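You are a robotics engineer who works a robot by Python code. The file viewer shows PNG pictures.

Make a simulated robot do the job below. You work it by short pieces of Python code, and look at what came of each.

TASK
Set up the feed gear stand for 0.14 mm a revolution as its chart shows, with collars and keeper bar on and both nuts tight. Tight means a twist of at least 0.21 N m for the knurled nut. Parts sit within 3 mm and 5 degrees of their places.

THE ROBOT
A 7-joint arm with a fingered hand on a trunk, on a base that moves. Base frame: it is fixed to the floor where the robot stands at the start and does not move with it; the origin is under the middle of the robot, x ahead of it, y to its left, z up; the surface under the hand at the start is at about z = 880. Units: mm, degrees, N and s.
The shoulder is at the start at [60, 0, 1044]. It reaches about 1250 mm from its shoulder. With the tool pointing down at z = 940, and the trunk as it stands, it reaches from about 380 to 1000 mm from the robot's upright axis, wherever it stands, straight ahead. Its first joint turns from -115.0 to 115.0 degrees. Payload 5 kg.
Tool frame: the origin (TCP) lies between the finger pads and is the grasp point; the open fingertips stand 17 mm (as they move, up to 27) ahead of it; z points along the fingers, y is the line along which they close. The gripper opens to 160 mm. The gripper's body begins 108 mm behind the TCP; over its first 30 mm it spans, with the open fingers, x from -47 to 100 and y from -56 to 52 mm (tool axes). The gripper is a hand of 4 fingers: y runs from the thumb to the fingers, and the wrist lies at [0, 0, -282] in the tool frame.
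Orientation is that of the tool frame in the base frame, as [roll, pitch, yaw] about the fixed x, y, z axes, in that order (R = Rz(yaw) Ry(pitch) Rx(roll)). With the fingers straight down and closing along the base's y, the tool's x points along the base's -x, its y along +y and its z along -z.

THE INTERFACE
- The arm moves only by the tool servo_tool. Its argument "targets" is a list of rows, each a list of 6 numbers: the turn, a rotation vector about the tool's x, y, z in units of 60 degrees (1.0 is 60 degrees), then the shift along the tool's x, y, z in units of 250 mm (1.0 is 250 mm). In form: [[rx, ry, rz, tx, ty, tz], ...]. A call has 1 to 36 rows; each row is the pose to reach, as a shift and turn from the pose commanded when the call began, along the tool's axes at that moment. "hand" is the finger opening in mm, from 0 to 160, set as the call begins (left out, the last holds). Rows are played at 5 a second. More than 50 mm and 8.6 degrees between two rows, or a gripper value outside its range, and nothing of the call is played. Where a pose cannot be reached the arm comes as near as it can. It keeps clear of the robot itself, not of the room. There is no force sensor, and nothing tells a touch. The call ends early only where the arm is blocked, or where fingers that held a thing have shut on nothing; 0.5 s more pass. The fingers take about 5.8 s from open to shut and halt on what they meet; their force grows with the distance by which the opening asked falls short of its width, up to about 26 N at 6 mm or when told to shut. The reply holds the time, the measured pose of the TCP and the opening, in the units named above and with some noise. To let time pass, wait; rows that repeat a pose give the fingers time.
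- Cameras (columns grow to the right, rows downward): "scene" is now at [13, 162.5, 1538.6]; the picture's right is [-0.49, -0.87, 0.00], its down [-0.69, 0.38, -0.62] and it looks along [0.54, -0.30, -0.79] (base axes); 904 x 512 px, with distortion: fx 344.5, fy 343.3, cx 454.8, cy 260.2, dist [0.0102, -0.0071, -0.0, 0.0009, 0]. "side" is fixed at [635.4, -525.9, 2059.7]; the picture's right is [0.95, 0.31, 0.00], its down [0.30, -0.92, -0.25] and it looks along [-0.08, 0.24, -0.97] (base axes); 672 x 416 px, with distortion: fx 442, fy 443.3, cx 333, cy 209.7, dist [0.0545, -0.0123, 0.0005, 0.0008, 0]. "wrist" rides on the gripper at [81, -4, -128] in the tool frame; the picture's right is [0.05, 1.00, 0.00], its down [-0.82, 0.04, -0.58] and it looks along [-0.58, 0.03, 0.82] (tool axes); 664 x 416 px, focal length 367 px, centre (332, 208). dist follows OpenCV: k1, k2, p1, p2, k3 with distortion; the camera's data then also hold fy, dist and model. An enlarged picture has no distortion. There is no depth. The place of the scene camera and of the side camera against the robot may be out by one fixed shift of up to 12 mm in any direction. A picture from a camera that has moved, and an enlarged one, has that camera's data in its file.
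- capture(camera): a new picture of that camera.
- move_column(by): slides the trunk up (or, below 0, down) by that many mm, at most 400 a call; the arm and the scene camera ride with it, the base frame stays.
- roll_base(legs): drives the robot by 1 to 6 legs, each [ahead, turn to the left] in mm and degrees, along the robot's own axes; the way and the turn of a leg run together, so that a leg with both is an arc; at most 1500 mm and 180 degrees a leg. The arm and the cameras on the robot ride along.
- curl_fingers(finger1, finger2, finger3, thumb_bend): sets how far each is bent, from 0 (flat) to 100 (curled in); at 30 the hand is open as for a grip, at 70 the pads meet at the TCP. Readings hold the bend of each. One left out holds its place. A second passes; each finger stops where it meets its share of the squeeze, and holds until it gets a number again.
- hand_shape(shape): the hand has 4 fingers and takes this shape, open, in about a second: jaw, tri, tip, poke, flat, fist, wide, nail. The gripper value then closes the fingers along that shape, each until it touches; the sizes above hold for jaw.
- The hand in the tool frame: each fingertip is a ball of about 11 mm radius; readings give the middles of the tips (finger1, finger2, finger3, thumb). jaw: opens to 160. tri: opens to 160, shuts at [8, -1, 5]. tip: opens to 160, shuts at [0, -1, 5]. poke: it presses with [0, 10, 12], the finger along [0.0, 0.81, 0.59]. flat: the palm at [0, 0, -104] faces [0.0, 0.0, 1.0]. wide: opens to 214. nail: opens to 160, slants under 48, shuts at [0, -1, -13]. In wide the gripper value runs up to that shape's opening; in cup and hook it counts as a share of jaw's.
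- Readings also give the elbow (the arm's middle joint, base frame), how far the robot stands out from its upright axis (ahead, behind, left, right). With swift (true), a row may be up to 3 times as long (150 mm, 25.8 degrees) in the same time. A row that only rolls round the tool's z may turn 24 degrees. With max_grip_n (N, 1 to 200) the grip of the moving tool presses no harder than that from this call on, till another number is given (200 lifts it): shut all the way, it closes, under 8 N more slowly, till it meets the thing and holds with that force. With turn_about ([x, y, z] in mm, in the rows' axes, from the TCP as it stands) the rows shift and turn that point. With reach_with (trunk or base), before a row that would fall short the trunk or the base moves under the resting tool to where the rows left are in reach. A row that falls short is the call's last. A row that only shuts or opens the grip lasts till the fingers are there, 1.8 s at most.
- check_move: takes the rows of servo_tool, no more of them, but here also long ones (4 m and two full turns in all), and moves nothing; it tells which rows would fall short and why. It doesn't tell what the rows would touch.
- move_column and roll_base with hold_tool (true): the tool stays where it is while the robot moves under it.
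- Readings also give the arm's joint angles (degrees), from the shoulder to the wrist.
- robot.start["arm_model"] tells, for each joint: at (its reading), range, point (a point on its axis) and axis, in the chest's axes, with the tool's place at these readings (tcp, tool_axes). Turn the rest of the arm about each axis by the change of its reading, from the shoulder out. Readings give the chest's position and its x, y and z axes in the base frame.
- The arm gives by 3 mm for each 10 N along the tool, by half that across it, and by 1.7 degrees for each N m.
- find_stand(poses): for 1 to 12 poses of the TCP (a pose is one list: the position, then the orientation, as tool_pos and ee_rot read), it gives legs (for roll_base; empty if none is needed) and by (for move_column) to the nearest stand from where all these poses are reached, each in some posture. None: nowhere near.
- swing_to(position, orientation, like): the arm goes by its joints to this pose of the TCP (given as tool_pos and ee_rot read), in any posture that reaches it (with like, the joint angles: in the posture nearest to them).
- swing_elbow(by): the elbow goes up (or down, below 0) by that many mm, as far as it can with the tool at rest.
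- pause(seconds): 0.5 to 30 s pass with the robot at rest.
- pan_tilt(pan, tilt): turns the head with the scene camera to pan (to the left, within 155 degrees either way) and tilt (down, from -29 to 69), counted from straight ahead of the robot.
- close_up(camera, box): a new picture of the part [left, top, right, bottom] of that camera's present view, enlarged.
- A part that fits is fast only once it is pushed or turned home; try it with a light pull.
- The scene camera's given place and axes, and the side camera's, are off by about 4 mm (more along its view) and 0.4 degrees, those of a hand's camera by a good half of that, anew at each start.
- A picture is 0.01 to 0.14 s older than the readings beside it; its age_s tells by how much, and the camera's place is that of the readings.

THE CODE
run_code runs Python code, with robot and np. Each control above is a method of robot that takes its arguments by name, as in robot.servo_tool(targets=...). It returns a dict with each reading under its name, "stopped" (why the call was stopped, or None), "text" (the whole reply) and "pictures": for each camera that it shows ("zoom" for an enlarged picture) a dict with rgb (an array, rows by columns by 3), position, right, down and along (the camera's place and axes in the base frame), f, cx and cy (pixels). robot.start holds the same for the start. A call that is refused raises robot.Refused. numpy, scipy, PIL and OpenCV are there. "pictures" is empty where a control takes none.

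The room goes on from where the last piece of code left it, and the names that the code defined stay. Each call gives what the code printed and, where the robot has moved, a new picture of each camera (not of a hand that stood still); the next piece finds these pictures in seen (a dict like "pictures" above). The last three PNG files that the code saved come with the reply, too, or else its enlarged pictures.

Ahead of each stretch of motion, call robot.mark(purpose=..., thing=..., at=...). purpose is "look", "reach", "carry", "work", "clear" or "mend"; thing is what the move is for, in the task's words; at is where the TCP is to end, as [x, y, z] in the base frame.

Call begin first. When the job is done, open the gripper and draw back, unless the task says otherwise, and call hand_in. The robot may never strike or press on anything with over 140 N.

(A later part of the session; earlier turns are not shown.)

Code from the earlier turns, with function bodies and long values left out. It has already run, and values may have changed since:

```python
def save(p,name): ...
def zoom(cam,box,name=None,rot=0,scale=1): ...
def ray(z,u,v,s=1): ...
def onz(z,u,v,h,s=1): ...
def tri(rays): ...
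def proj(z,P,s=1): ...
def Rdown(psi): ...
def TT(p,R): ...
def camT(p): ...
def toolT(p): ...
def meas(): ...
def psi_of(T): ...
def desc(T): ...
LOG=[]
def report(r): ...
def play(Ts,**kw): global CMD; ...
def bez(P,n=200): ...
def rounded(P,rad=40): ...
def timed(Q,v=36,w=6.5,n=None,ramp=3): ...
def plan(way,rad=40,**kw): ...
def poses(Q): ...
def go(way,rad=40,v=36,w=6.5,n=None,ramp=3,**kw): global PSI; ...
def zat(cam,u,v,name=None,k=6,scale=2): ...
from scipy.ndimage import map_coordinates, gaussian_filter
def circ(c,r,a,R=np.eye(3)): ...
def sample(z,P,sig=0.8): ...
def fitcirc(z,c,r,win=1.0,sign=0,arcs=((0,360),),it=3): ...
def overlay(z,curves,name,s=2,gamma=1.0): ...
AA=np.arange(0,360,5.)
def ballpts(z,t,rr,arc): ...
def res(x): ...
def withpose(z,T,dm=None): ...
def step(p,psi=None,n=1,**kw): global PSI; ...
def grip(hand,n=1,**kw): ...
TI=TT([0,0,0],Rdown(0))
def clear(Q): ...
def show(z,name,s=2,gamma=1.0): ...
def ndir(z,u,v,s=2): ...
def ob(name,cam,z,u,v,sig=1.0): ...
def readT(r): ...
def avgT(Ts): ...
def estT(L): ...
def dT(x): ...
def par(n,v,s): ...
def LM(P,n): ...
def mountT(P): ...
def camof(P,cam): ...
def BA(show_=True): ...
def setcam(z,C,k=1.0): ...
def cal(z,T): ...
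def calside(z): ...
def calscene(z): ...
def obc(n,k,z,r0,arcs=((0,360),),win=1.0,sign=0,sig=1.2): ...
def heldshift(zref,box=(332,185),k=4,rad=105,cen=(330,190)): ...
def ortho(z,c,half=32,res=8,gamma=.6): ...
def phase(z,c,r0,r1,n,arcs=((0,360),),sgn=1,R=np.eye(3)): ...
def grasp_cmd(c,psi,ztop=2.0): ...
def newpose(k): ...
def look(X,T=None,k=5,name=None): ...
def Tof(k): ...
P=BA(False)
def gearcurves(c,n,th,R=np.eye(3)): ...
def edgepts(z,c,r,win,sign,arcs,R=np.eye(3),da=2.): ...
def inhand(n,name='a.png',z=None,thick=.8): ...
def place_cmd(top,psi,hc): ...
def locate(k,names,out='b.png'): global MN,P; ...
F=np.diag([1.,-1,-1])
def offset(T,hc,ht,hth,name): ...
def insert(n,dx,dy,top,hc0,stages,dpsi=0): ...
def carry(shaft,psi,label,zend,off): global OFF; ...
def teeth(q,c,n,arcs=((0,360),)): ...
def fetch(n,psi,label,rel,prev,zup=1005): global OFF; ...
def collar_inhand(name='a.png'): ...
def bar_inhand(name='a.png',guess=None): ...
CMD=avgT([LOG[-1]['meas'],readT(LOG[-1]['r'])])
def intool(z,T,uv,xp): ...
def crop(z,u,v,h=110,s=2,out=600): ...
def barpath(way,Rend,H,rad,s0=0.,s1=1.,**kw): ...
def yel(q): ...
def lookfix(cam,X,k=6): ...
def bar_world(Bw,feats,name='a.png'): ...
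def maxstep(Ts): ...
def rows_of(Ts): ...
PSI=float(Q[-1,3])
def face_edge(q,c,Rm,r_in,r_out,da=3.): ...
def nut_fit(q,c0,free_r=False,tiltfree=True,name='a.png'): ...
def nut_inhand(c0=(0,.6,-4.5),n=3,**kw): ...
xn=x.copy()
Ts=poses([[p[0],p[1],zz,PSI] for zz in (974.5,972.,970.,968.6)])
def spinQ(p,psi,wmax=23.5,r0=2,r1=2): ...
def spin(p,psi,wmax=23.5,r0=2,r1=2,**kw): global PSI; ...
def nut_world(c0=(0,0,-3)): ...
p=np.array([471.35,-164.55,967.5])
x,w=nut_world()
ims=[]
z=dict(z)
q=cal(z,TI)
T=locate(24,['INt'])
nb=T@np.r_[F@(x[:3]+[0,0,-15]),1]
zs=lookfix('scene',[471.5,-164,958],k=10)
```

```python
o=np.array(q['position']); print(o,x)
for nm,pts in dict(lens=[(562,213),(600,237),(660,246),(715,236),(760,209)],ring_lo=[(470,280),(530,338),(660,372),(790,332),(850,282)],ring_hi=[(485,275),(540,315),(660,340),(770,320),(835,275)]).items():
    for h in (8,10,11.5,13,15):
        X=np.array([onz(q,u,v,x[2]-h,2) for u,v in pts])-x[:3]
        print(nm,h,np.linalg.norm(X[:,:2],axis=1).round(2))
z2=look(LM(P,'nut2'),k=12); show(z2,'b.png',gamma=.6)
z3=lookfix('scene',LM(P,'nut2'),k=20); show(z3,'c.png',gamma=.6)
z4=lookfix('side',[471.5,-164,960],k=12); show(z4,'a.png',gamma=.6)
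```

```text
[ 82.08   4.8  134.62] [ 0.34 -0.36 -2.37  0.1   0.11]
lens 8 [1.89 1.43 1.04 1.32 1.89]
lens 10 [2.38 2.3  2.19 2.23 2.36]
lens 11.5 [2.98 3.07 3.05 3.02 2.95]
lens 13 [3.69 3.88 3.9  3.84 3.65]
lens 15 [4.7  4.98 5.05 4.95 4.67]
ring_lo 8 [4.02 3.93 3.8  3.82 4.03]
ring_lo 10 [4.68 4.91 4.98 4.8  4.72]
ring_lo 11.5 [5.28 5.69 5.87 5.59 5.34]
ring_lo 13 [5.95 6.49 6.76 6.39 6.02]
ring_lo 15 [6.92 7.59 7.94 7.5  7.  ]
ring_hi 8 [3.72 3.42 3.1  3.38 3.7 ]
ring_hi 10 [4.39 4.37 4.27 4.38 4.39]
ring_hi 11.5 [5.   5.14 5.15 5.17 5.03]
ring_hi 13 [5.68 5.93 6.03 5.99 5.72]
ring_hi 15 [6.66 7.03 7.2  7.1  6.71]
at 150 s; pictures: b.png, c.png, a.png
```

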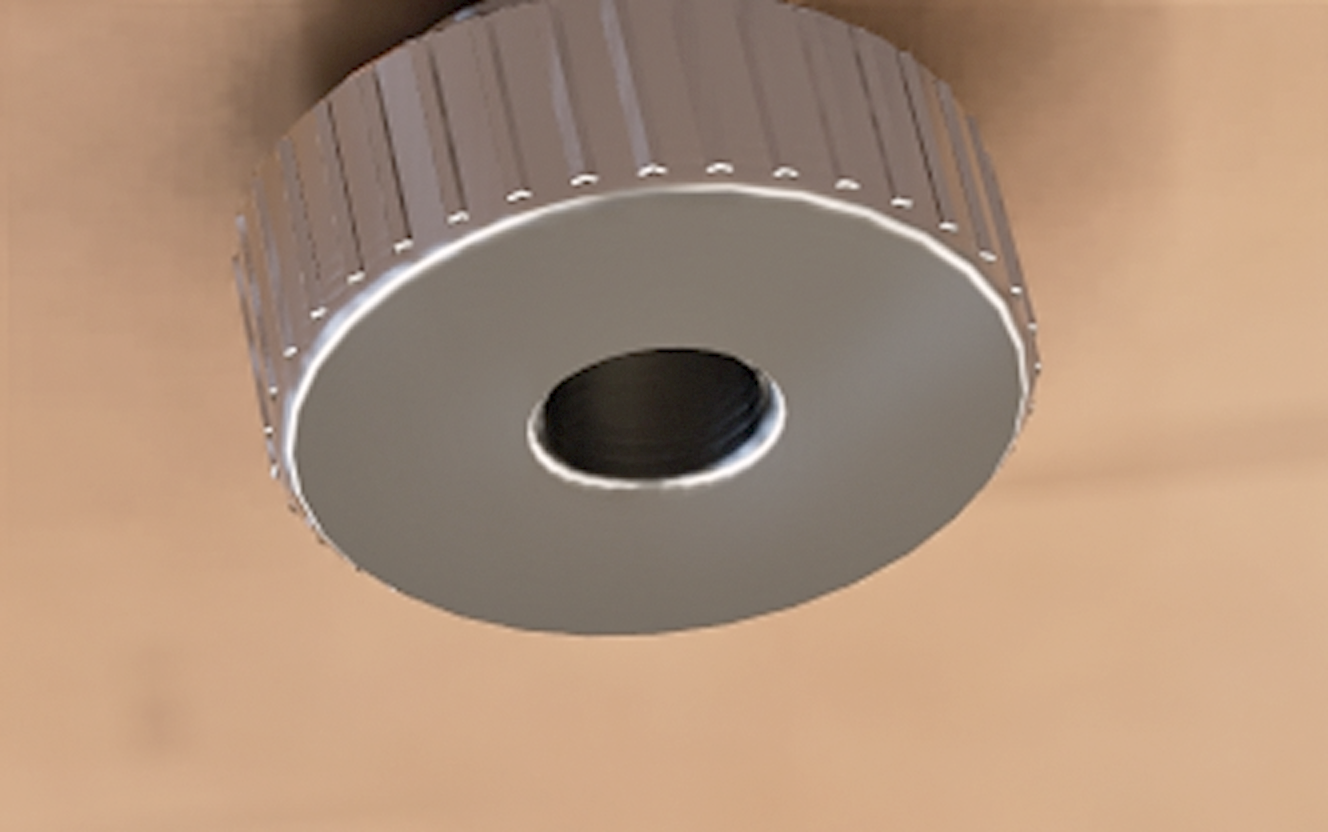

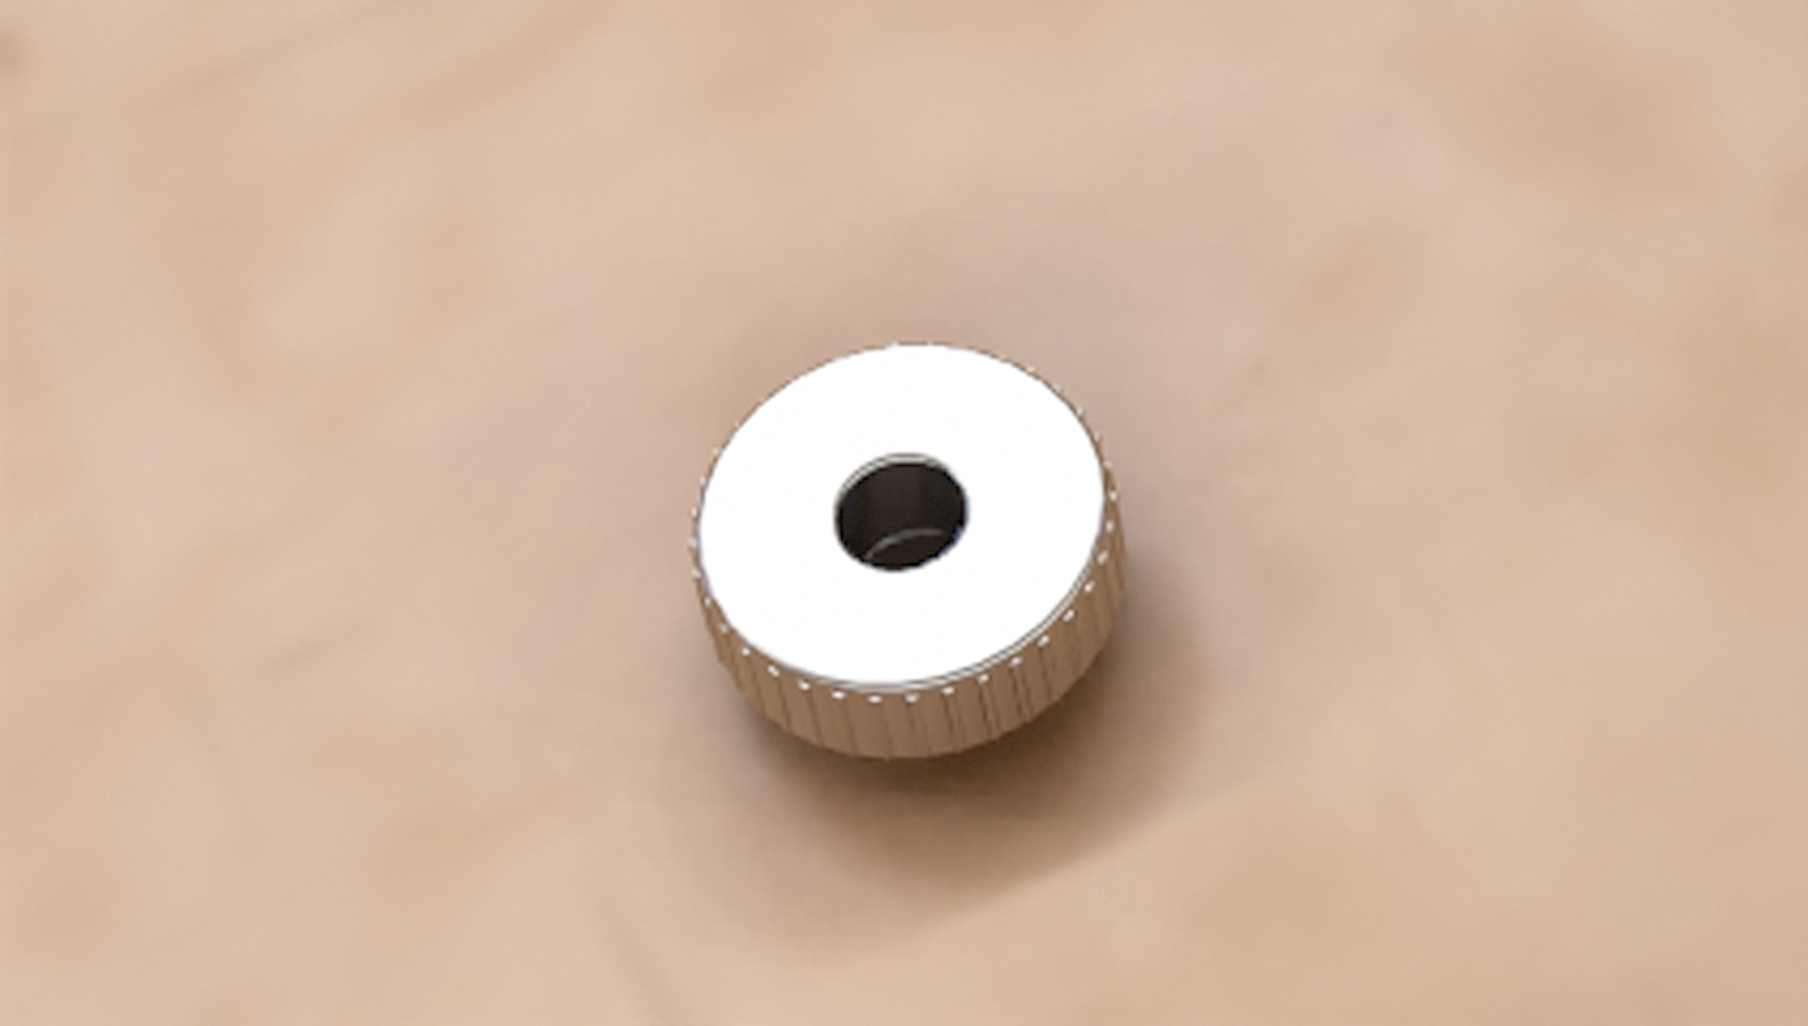

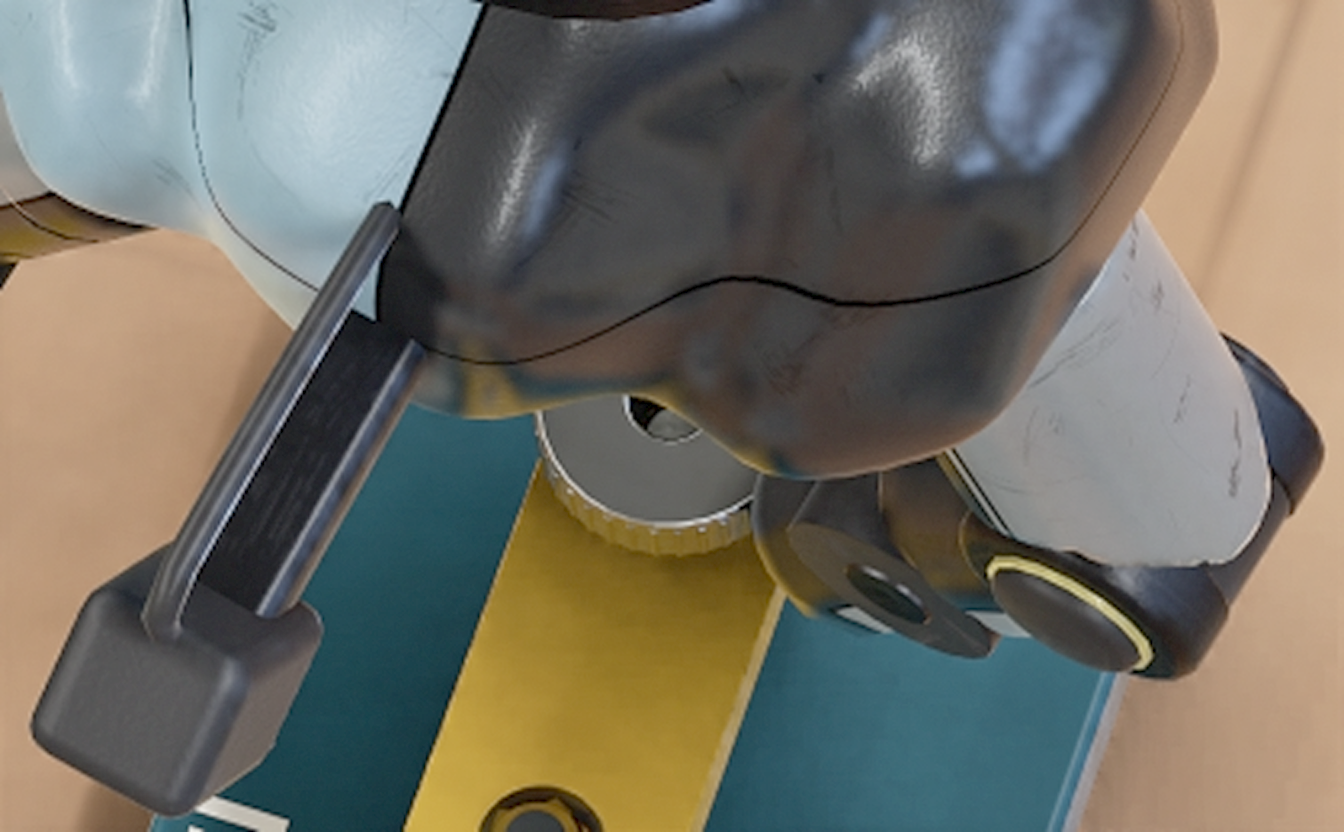

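```python
def stroke(p,psi,hand,wmax=23.7,r0=1.5,r1=1.5,**kw):
    global PSI
    Q=spinQ(p,psi,wmax,r0,r1); Ts=[CMD.copy()]+poses(Q)
    c=robot.check_move(targets=rows_of(Ts)); assert 'every row is in reach' in c['text'], c['text']
    r=play(Ts,hand=hand,**kw); PSI=float(psi); print('rows',len(Ts)); return r
def bore(x,name='b.png',hs=()):
    ims=[]
    for i in range(4):
        z=look(x[:3],TI,k=12); ims.append(z['rgb'].astype(float))
    z=dict(z); z['rgb']=np.mean(ims,0); q=cal(z,TI)
    H=np.arange(5,14,.05); a=np.arange(150,211,5.); sc=[]
    im=np.sqrt(gaussian_filter(z['rgb'].sum(-1),1.2))
    for h in H:
        v=[]
        for rr in (2.87,3.11):
            uv=proj(q,circ(x[:3]-[0,0,h],rr+0*a,a))-.5; v.append(map_coordinates(im,[uv[:,1],uv[:,0]],order=1))
        sc.append(np.percentile(v[0]-v[1],30))
    h=H[int(np.argmax(sc))]; q=dict(q); q['rgb']=z['rgb'].astype(np.uint8)
    overlay(q,[circ(x[:3]-[0,0,k],2.99+0*AA[::2],AA[::2]) for k in (h,)+tuple(hs)],name,gamma=.5); print('stud tip depth',round(h,2),'score',round(max(sc),2)); return h
bore(x)
p=np.array([471.35,-164.55,967.3])
robot.mark(purpose='work',thing='knurled nut',at=[float(v) for v in p])
r=stroke(p,228.,37)
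x,w=nut_world(); h=bore(x)
```

```text
stud tip depth 11.45 score 3.71
t 155.2 stopped None gap 36.7 tips [[30.2, 123.9, -14.7], [0.4, 28.9, 5.6], [-29.4, 125.1, -15.1], [0.4, -31.2, 3.3]] bend [1.0, 61.0, 1.0, 61.0]
 read [471.1, -163.0, 967.1] [-180.0, 0.1, -131.6] q [3.8, 4.7, -18.8, 129.7, 2.2, 45.9, -162.5] chest [-0.9, -0.2, 1043.9]
 cmd  p=[ 471.35 -164.55  967.3 ] psi=-132.00 zaxis_deg=[0. 0.]
 meas p=[ 470.94 -164.39  966.41] psi=-131.63 zaxis_deg=[0.01 0.1 ]  d [-0.41  0.16 -0.89]
rows 17
nut in hand [-0.02  0.16 -1.23 -0.24 -0.58 14.22  5.02  0.04] sd [0.01 0.01 0.01 0.   0.01 0.   0.01 0.  ]
nut top [ 471.15 -163.78  965.52]
stud tip depth 13.55 score 4.54
at 155 s; pictures: scene, wrist, side, a.png, b.png
```

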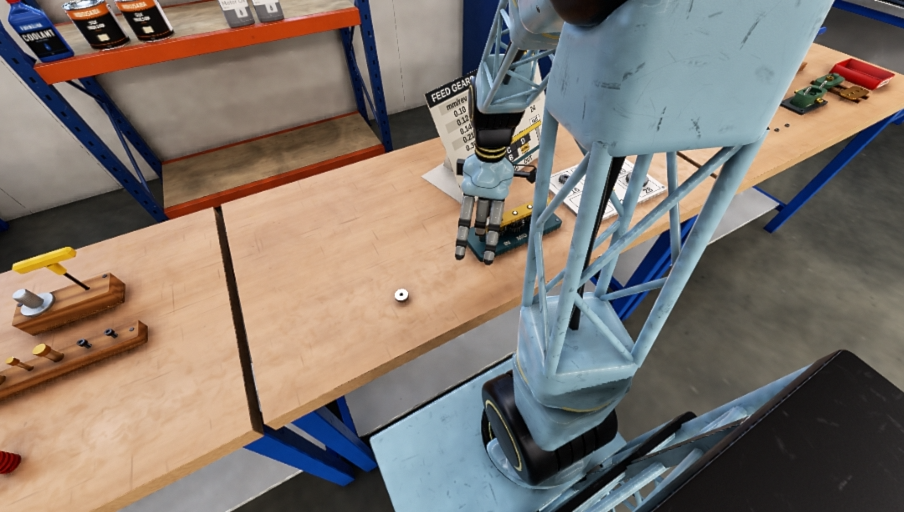

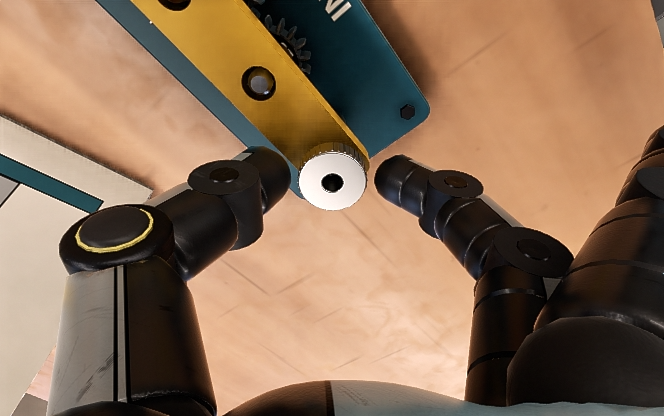

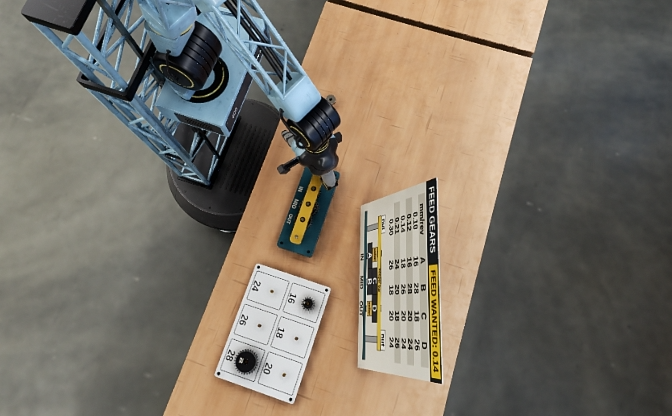

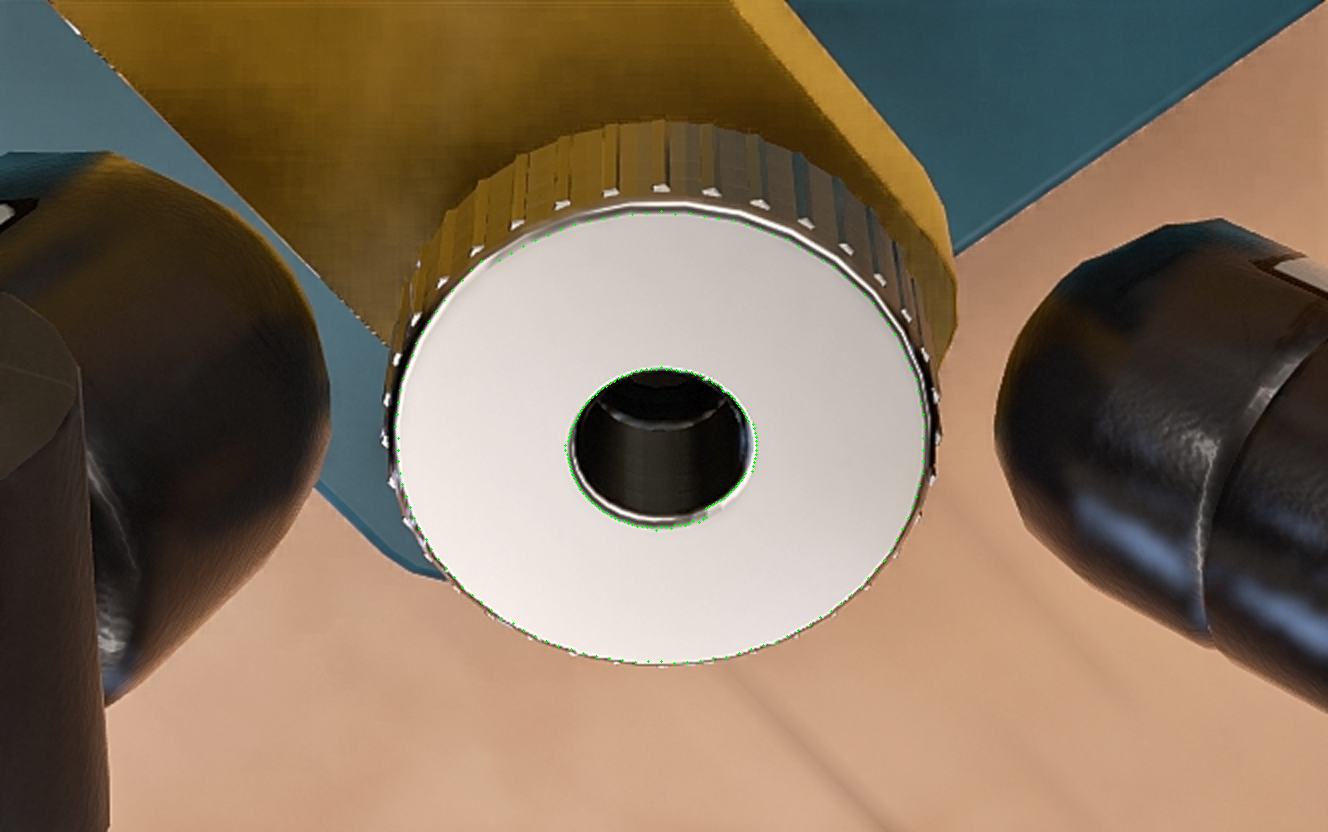

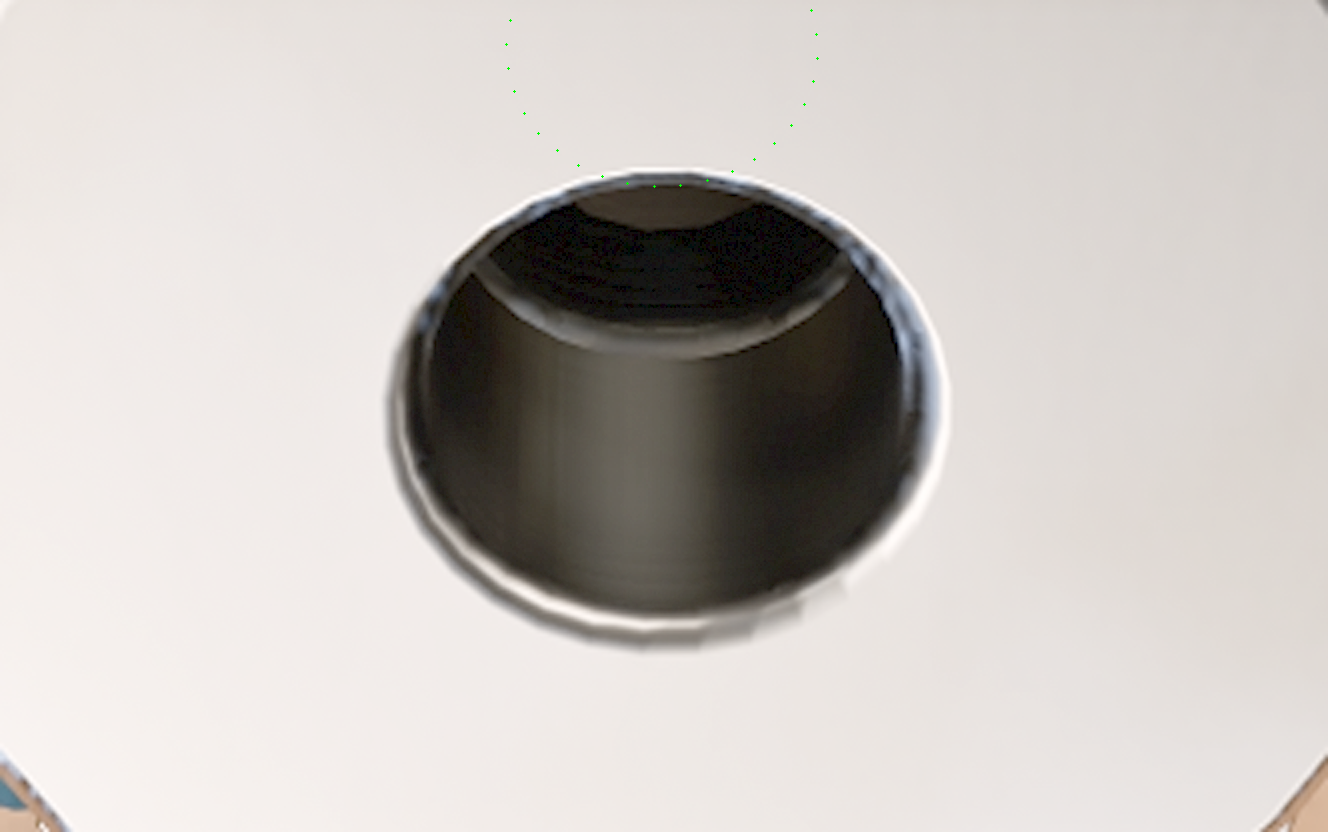

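```python
def bore(x,name='b.png',hs=(),hmax=12.7):
    ims=[]
    for i in range(4):
        z=look(x[:3],TI,k=12); ims.append(z['rgb'].astype(float))
    z=dict(z); z['rgb']=np.mean(ims,0); q=cal(z,TI)
    H=np.arange(5,hmax,.025); a=np.arange(155,206,5.); sc=[]
    im=np.sqrt(gaussian_filter(z['rgb'].sum(-1),1.2))
    for h in H:
        v=[]
        for rr in (2.91,3.07):
            uv=proj(q,circ(x[:3]-[0,0,h],rr+0*a,a))-.5; v.append(map_coordinates(im,[uv[:,1],uv[:,0]],order=1))
        sc.append(np.percentile(v[0]-v[1],30))
    h=H[int(np.argmax(sc))]; q=dict(q); q['rgb']=z['rgb'].astype(np.uint8)
    overlay(q,[circ(x[:3]-[0,0,k],2.99+0*AA[::2],AA[::2]) for k in (h,)+tuple(hs)],name,gamma=.5); print('stud tip depth',round(h,2),'score',round(max(sc),2)); return h
h=bore(x)
p=np.array([471.35,-164.55,966.4])
r=stroke(p,-104.,0,max_grip_n=10)
x,w=nut_world((0,0,-1.3)); h=bore(x)
```

```text
stud tip depth 11.88 score 2.79
t 160.8 stopped None gap 25.2 tips [[29.7, 99.9, 3.4], [0.6, 23.7, 5.9], [-30.5, 93.5, 3.8], [-0.1, -25.0, 4.3]] bend [23.0, 64.0, 28.0, 63.0]
 read [471.7, -165.2, 965.3] [179.9, 0.0, -103.8] q [-26.1, 6.9, -50.5, 129.6, 7.3, 46.3, 164.6] chest [-0.9, -0.3, 1043.3]
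 cmd  p=[ 471.35 -164.55  966.4 ] psi=-104.00 zaxis_deg=[0. 0.]
 meas p=[ 471.85 -164.12  967.03] psi=-103.81 zaxis_deg=[-0.14  0.12]  d [0.5  0.43 0.63]
rows 17
nut in hand [ 0.62 -0.05 -1.36  0.16  0.03 14.22  4.99  0.06] sd [0.01 0.   0.02 0.02 0.02 0.   0.   0.  ]
nut top [ 471.57 -165.25  964.8 ]
stud tip depth 10.38 score 4.19
at 161 s; pictures: scene, wrist, side, a.png, b.png
```

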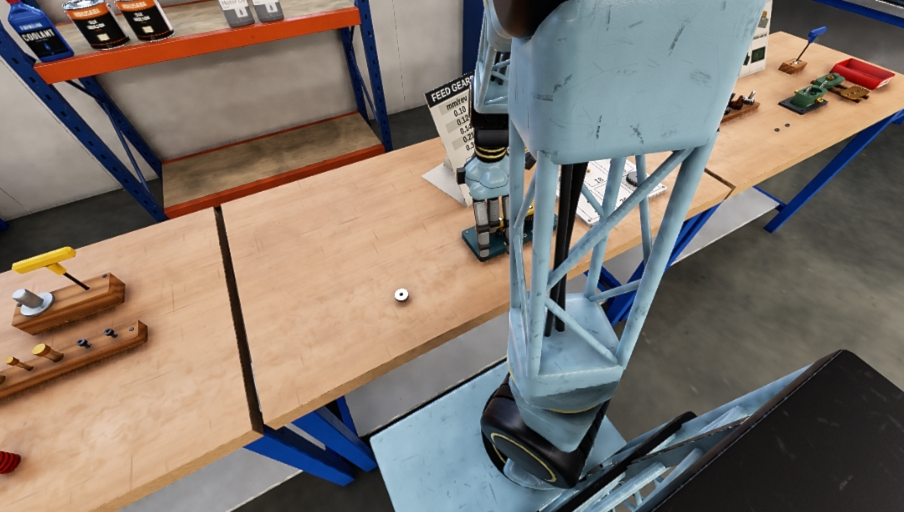

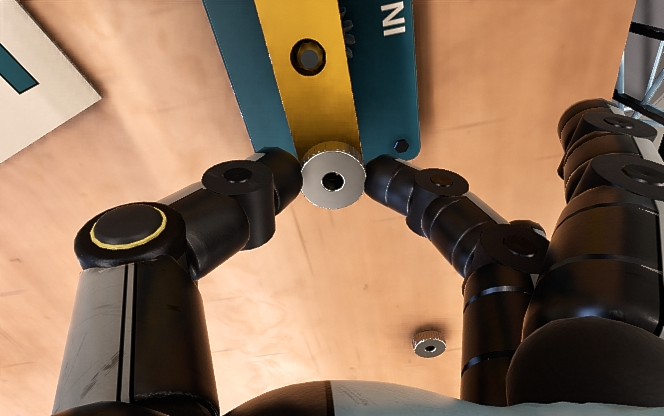

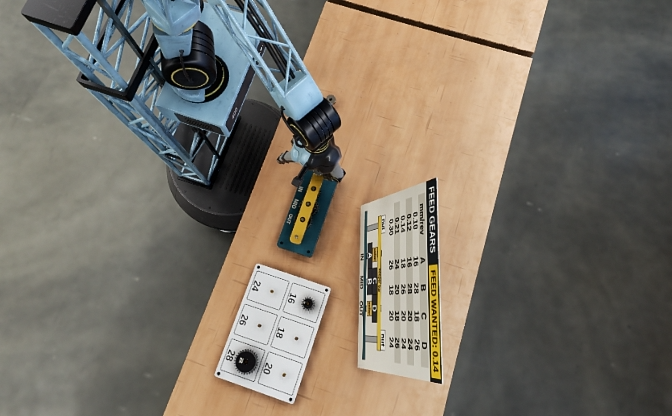

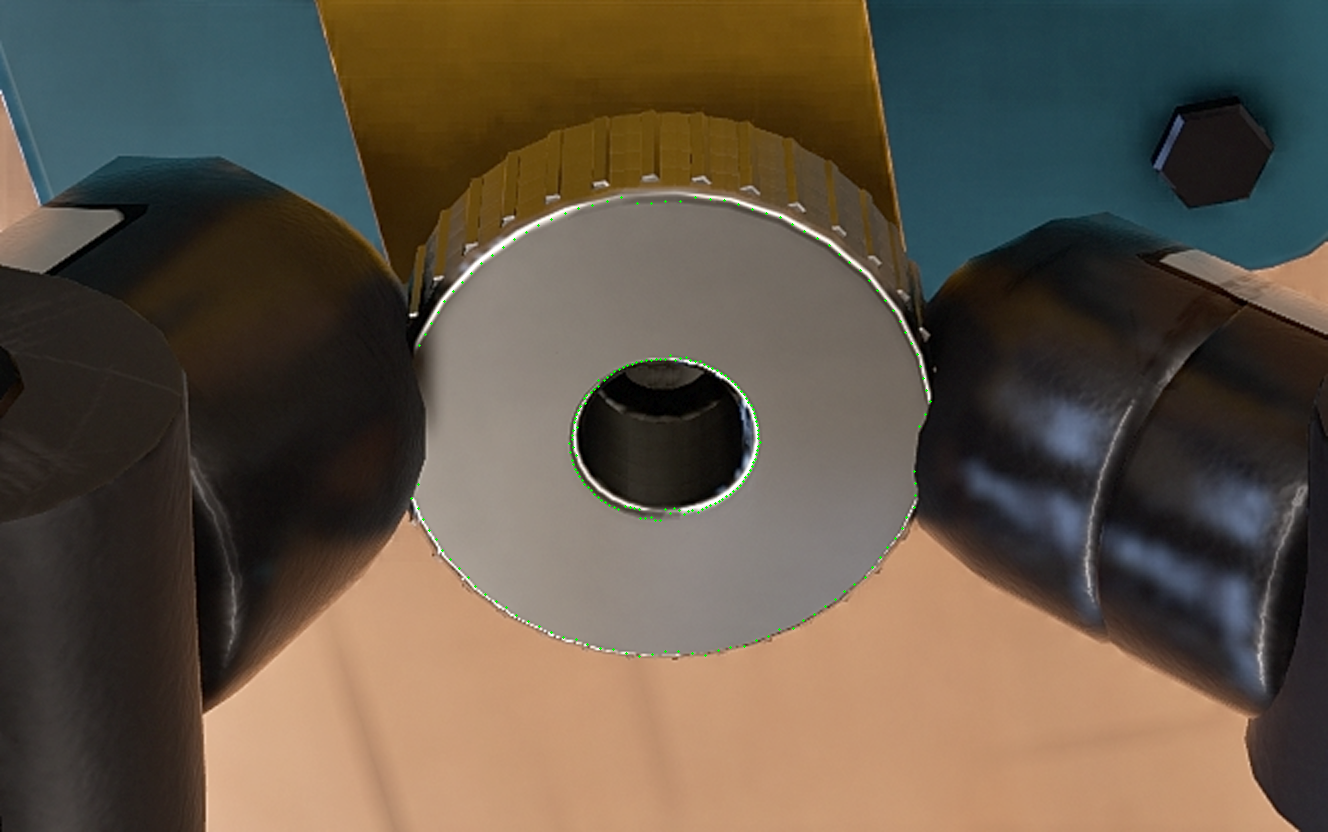

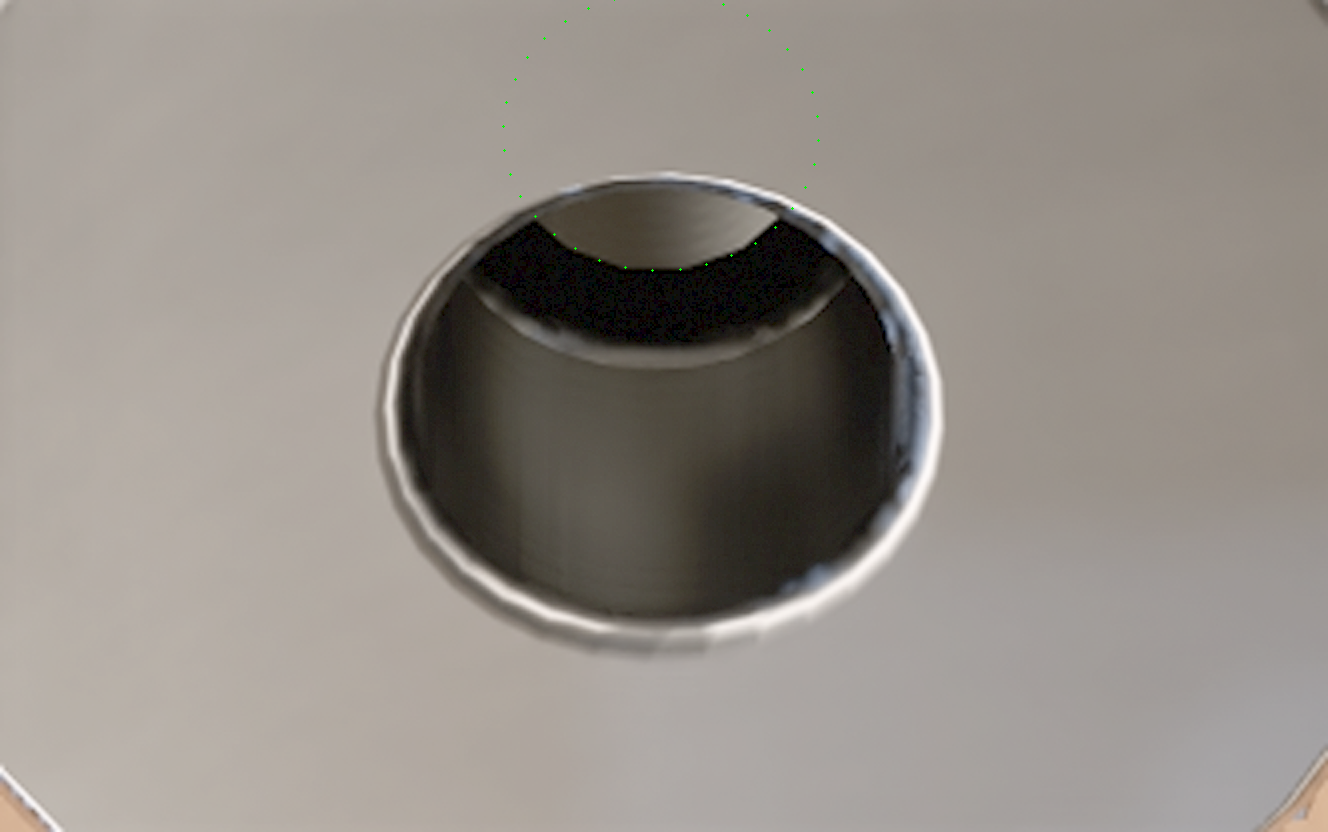

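```python
r=stroke(np.array([471.35,-164.7,966.8]),228.,36)
x,w=nut_world((0,0,-2)); h=bore(x,'c.png')
r=stroke(np.array([471.35,-164.7,965.9]),-104.,0,max_grip_n=10)
x,w=nut_world((0,0,-2)); h=bore(x)
```

```text
t 166.4 stopped None gap 35.0 tips [[30.7, 125.6, -15.4], [-0.3, 29.0, 6.9], [-30.0, 123.7, -13.0], [-0.5, -30.8, 4.0]] bend [1.0, 61.0, 2.0, 61.0]
 read [472.3, -165.5, 968.0] [-179.8, 0.0, -132.0] q [3.9, 4.5, -18.6, 129.7, 2.0, 45.9, -161.9] chest [-1.1, -0.2, 1043.3]
 cmd  p=[ 471.35 -164.7   966.8 ] psi=-132.00 zaxis_deg=[0. 0.]
 meas p=[ 471.4  -164.87  968.53] psi=-131.93 zaxis_deg=[ 0.2  -0.04]  d [ 0.05 -0.17  1.73]
rows 17
nut in hand [ 0.07 -0.29 -3.04 -0.49 -0.61 14.22  5.01  0.04] sd [0.01 0.   0.01 0.01 0.01 0.   0.   0.  ]
nut top [ 471.6  -165.04  965.22]
stud tip depth 10.7 score 5.06
t 171.9 stopped None gap 24.5 tips [[30.9, 94.2, 3.7], [-0.1, 22.0, 7.2], [-29.9, 99.8, 4.0], [0.7, -24.8, 4.5]] bend [27.0, 64.0, 23.0, 63.0]
 read [471.1, -164.8, 967.3] [180.0, -0.2, -104.0] q [-25.2, 6.9, -49.6, 129.7, 7.0, 46.1, 165.0] chest [-0.9, -0.3, 1044.2]
 cmd  p=[ 471.35 -164.7   965.9 ] psi=-104.00 zaxis_deg=[0. 0.]
 meas p=[ 471.58 -164.61  966.84] psi=-104.05 zaxis_deg=[-0.14 -0.16]  d [0.23 0.09 0.94]
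rows 17
nut in hand [ 0.24  0.03 -2.48  0.25  0.01 14.22  4.98  0.06] sd [0.03 0.   0.04 0.04 0.09 0.   0.01 0.  ]
nut top [ 471.3  -164.96  964.59]
stud tip depth 8.8 score 4.83
at 172 s; pictures: scene, wrist, side, c.png, a.png, b.png
```

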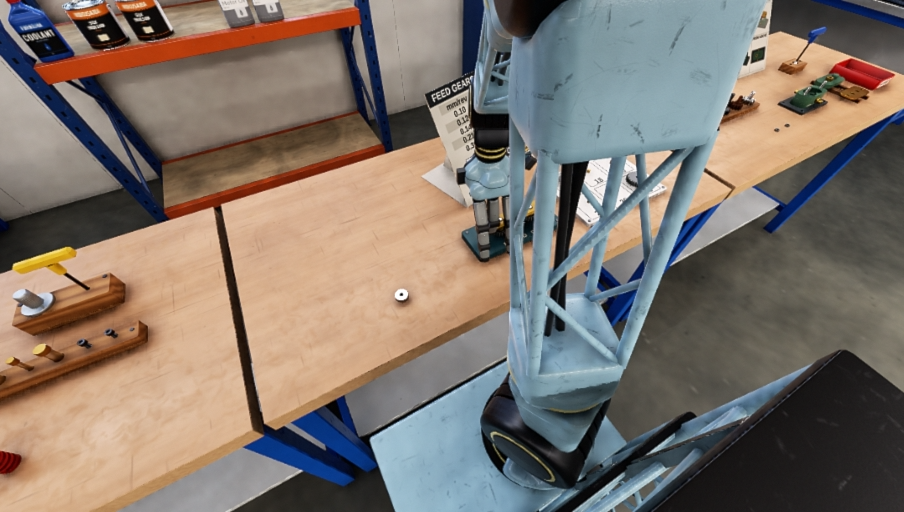

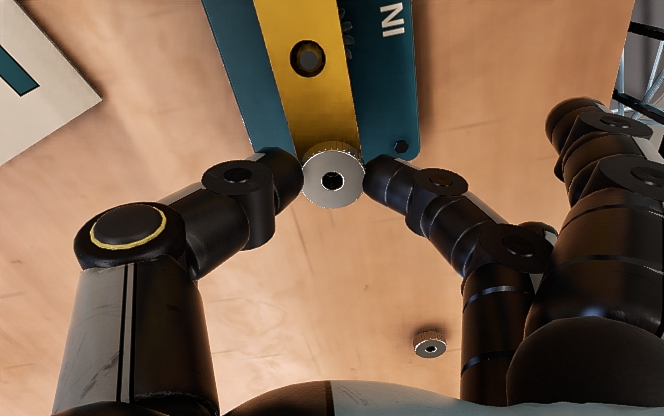

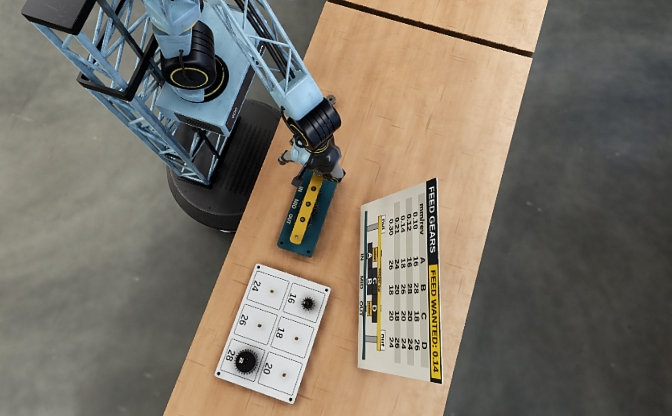

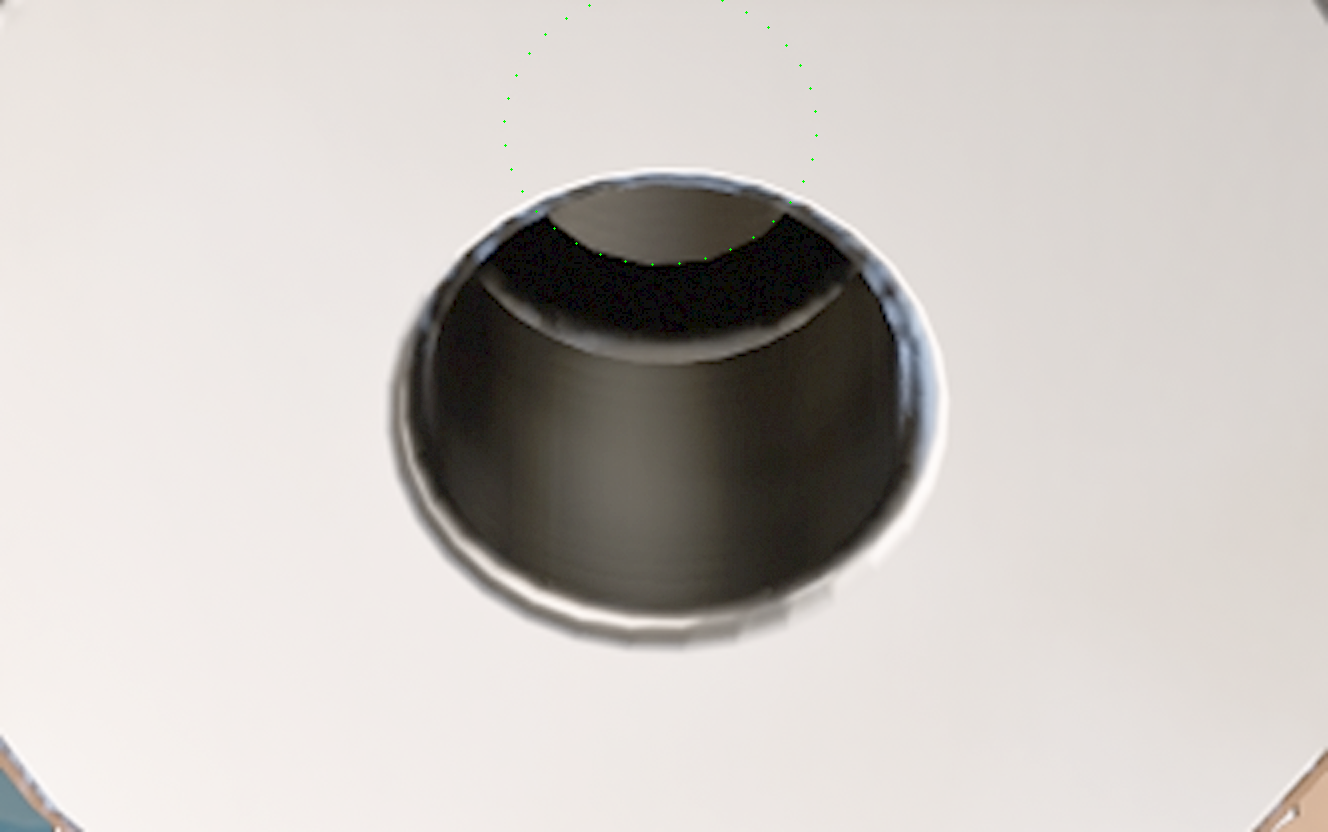

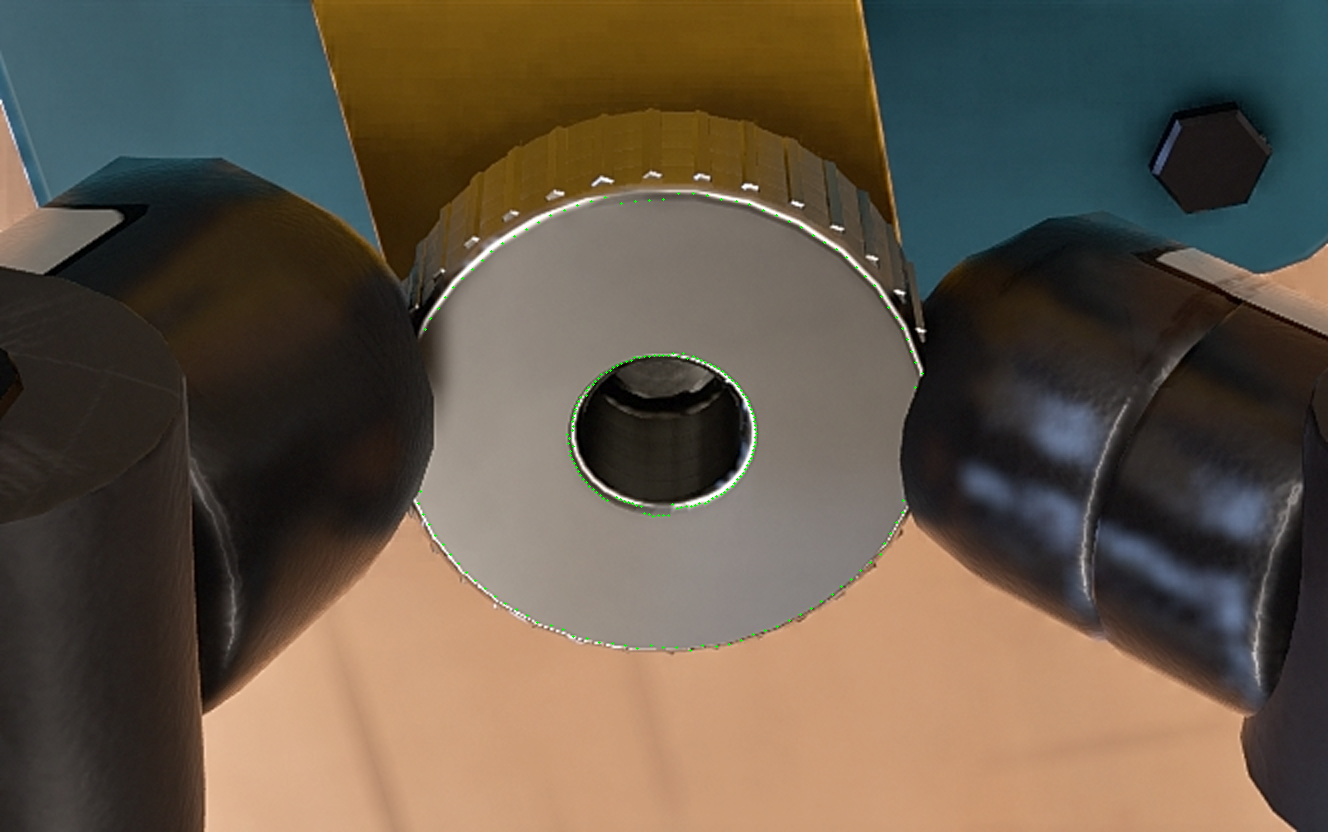

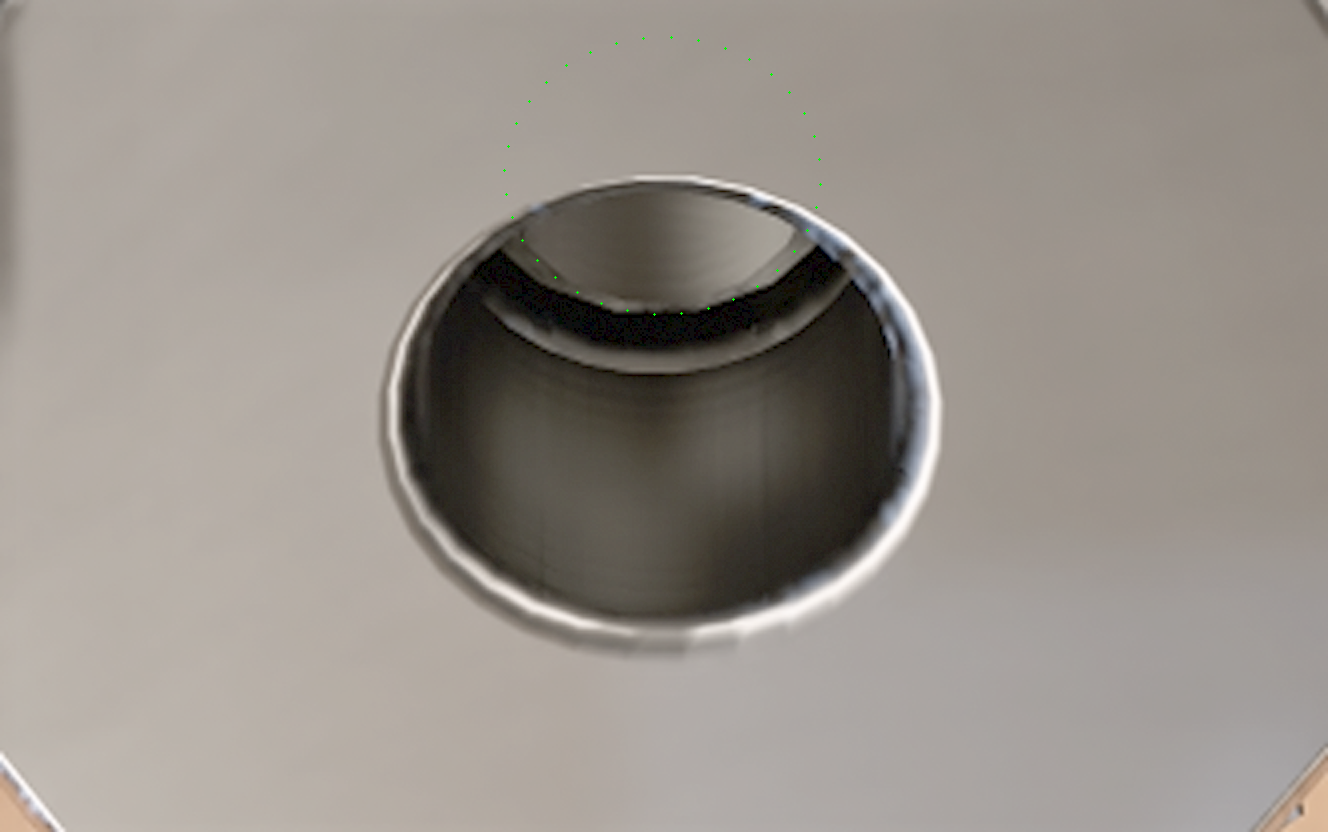

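```python
r=stroke(np.array([471.4,-164.7,966.0]),233.,36)
x,w=nut_world((0,0,-3)); h=bore(x,'c.png')
r=stroke(np.array([471.4,-164.7,965.5]),-108.,0,max_grip_n=9)
x,w=nut_world((0,0,-3)); h=bore(x)
```

```text
t 177.4 stopped None gap 36.5 tips [[29.7, 125.4, -15.1], [0.4, 27.5, 5.8], [-30.1, 124.8, -14.9], [0.3, -30.8, 3.2]] bend [2.0, 61.0, 1.0, 61.0]
 read [471.3, -165.1, 967.0] [179.8, 0.2, -126.8] q [5.9, 4.8, -16.8, 129.6, 2.3, 45.9, -167.3] chest [-1.0, -0.3, 1044.2]
 cmd  p=[ 471.4 -164.7  966. ] psi=-127.00 zaxis_deg=[0. 0.]
 meas p=[ 472.35 -166.1   966.4 ] psi=-126.95 zaxis_deg=[-0.07  0.3 ]  d [ 0.95 -1.4   0.4 ]
rows 17
nut in hand [-0.16 -0.28 -2.62  0.04 -0.53 14.22  5.05  0.04] sd [0.   0.   0.01 0.01 0.02 0.   0.   0.  ]
nut top [ 471.7  -165.29  964.09]
stud tip depth 6.93 score 4.9
t 183.2 stopped None gap 26.5 tips [[29.3, 93.8, 3.2], [-0.7, 22.7, 5.6], [-29.4, 95.2, 4.5], [-0.3, -25.7, 4.7]] bend [27.0, 64.0, 27.0, 63.0]
 read [471.1, -165.5, 965.8] [179.9, 0.0, -107.7] q [-26.2, 7.1, -50.8, 129.7, 7.6, 46.1, 168.2] chest [-0.8, -0.4, 1044.0]
 cmd  p=[ 471.4 -164.7  965.5] psi=-108.00 zaxis_deg=[0. 0.]
 meas p=[ 473.14 -165.48  966.3 ] psi=-107.83 zaxis_deg=[-0.07 -0.05]  d [ 1.74 -0.78  0.8 ]
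rows 17
nut in hand [ 0.39  0.04 -1.79  1.31 -0.56 14.22  5.06  0.05] sd [0.03 0.   0.05 0.13 0.02 0.   0.   0.  ]
nut top [ 472.03 -165.87  964.27]
stud tip depth 6.78 score 3.42
at 183 s; pictures: scene, wrist, side, c.png, a.png, b.png
```

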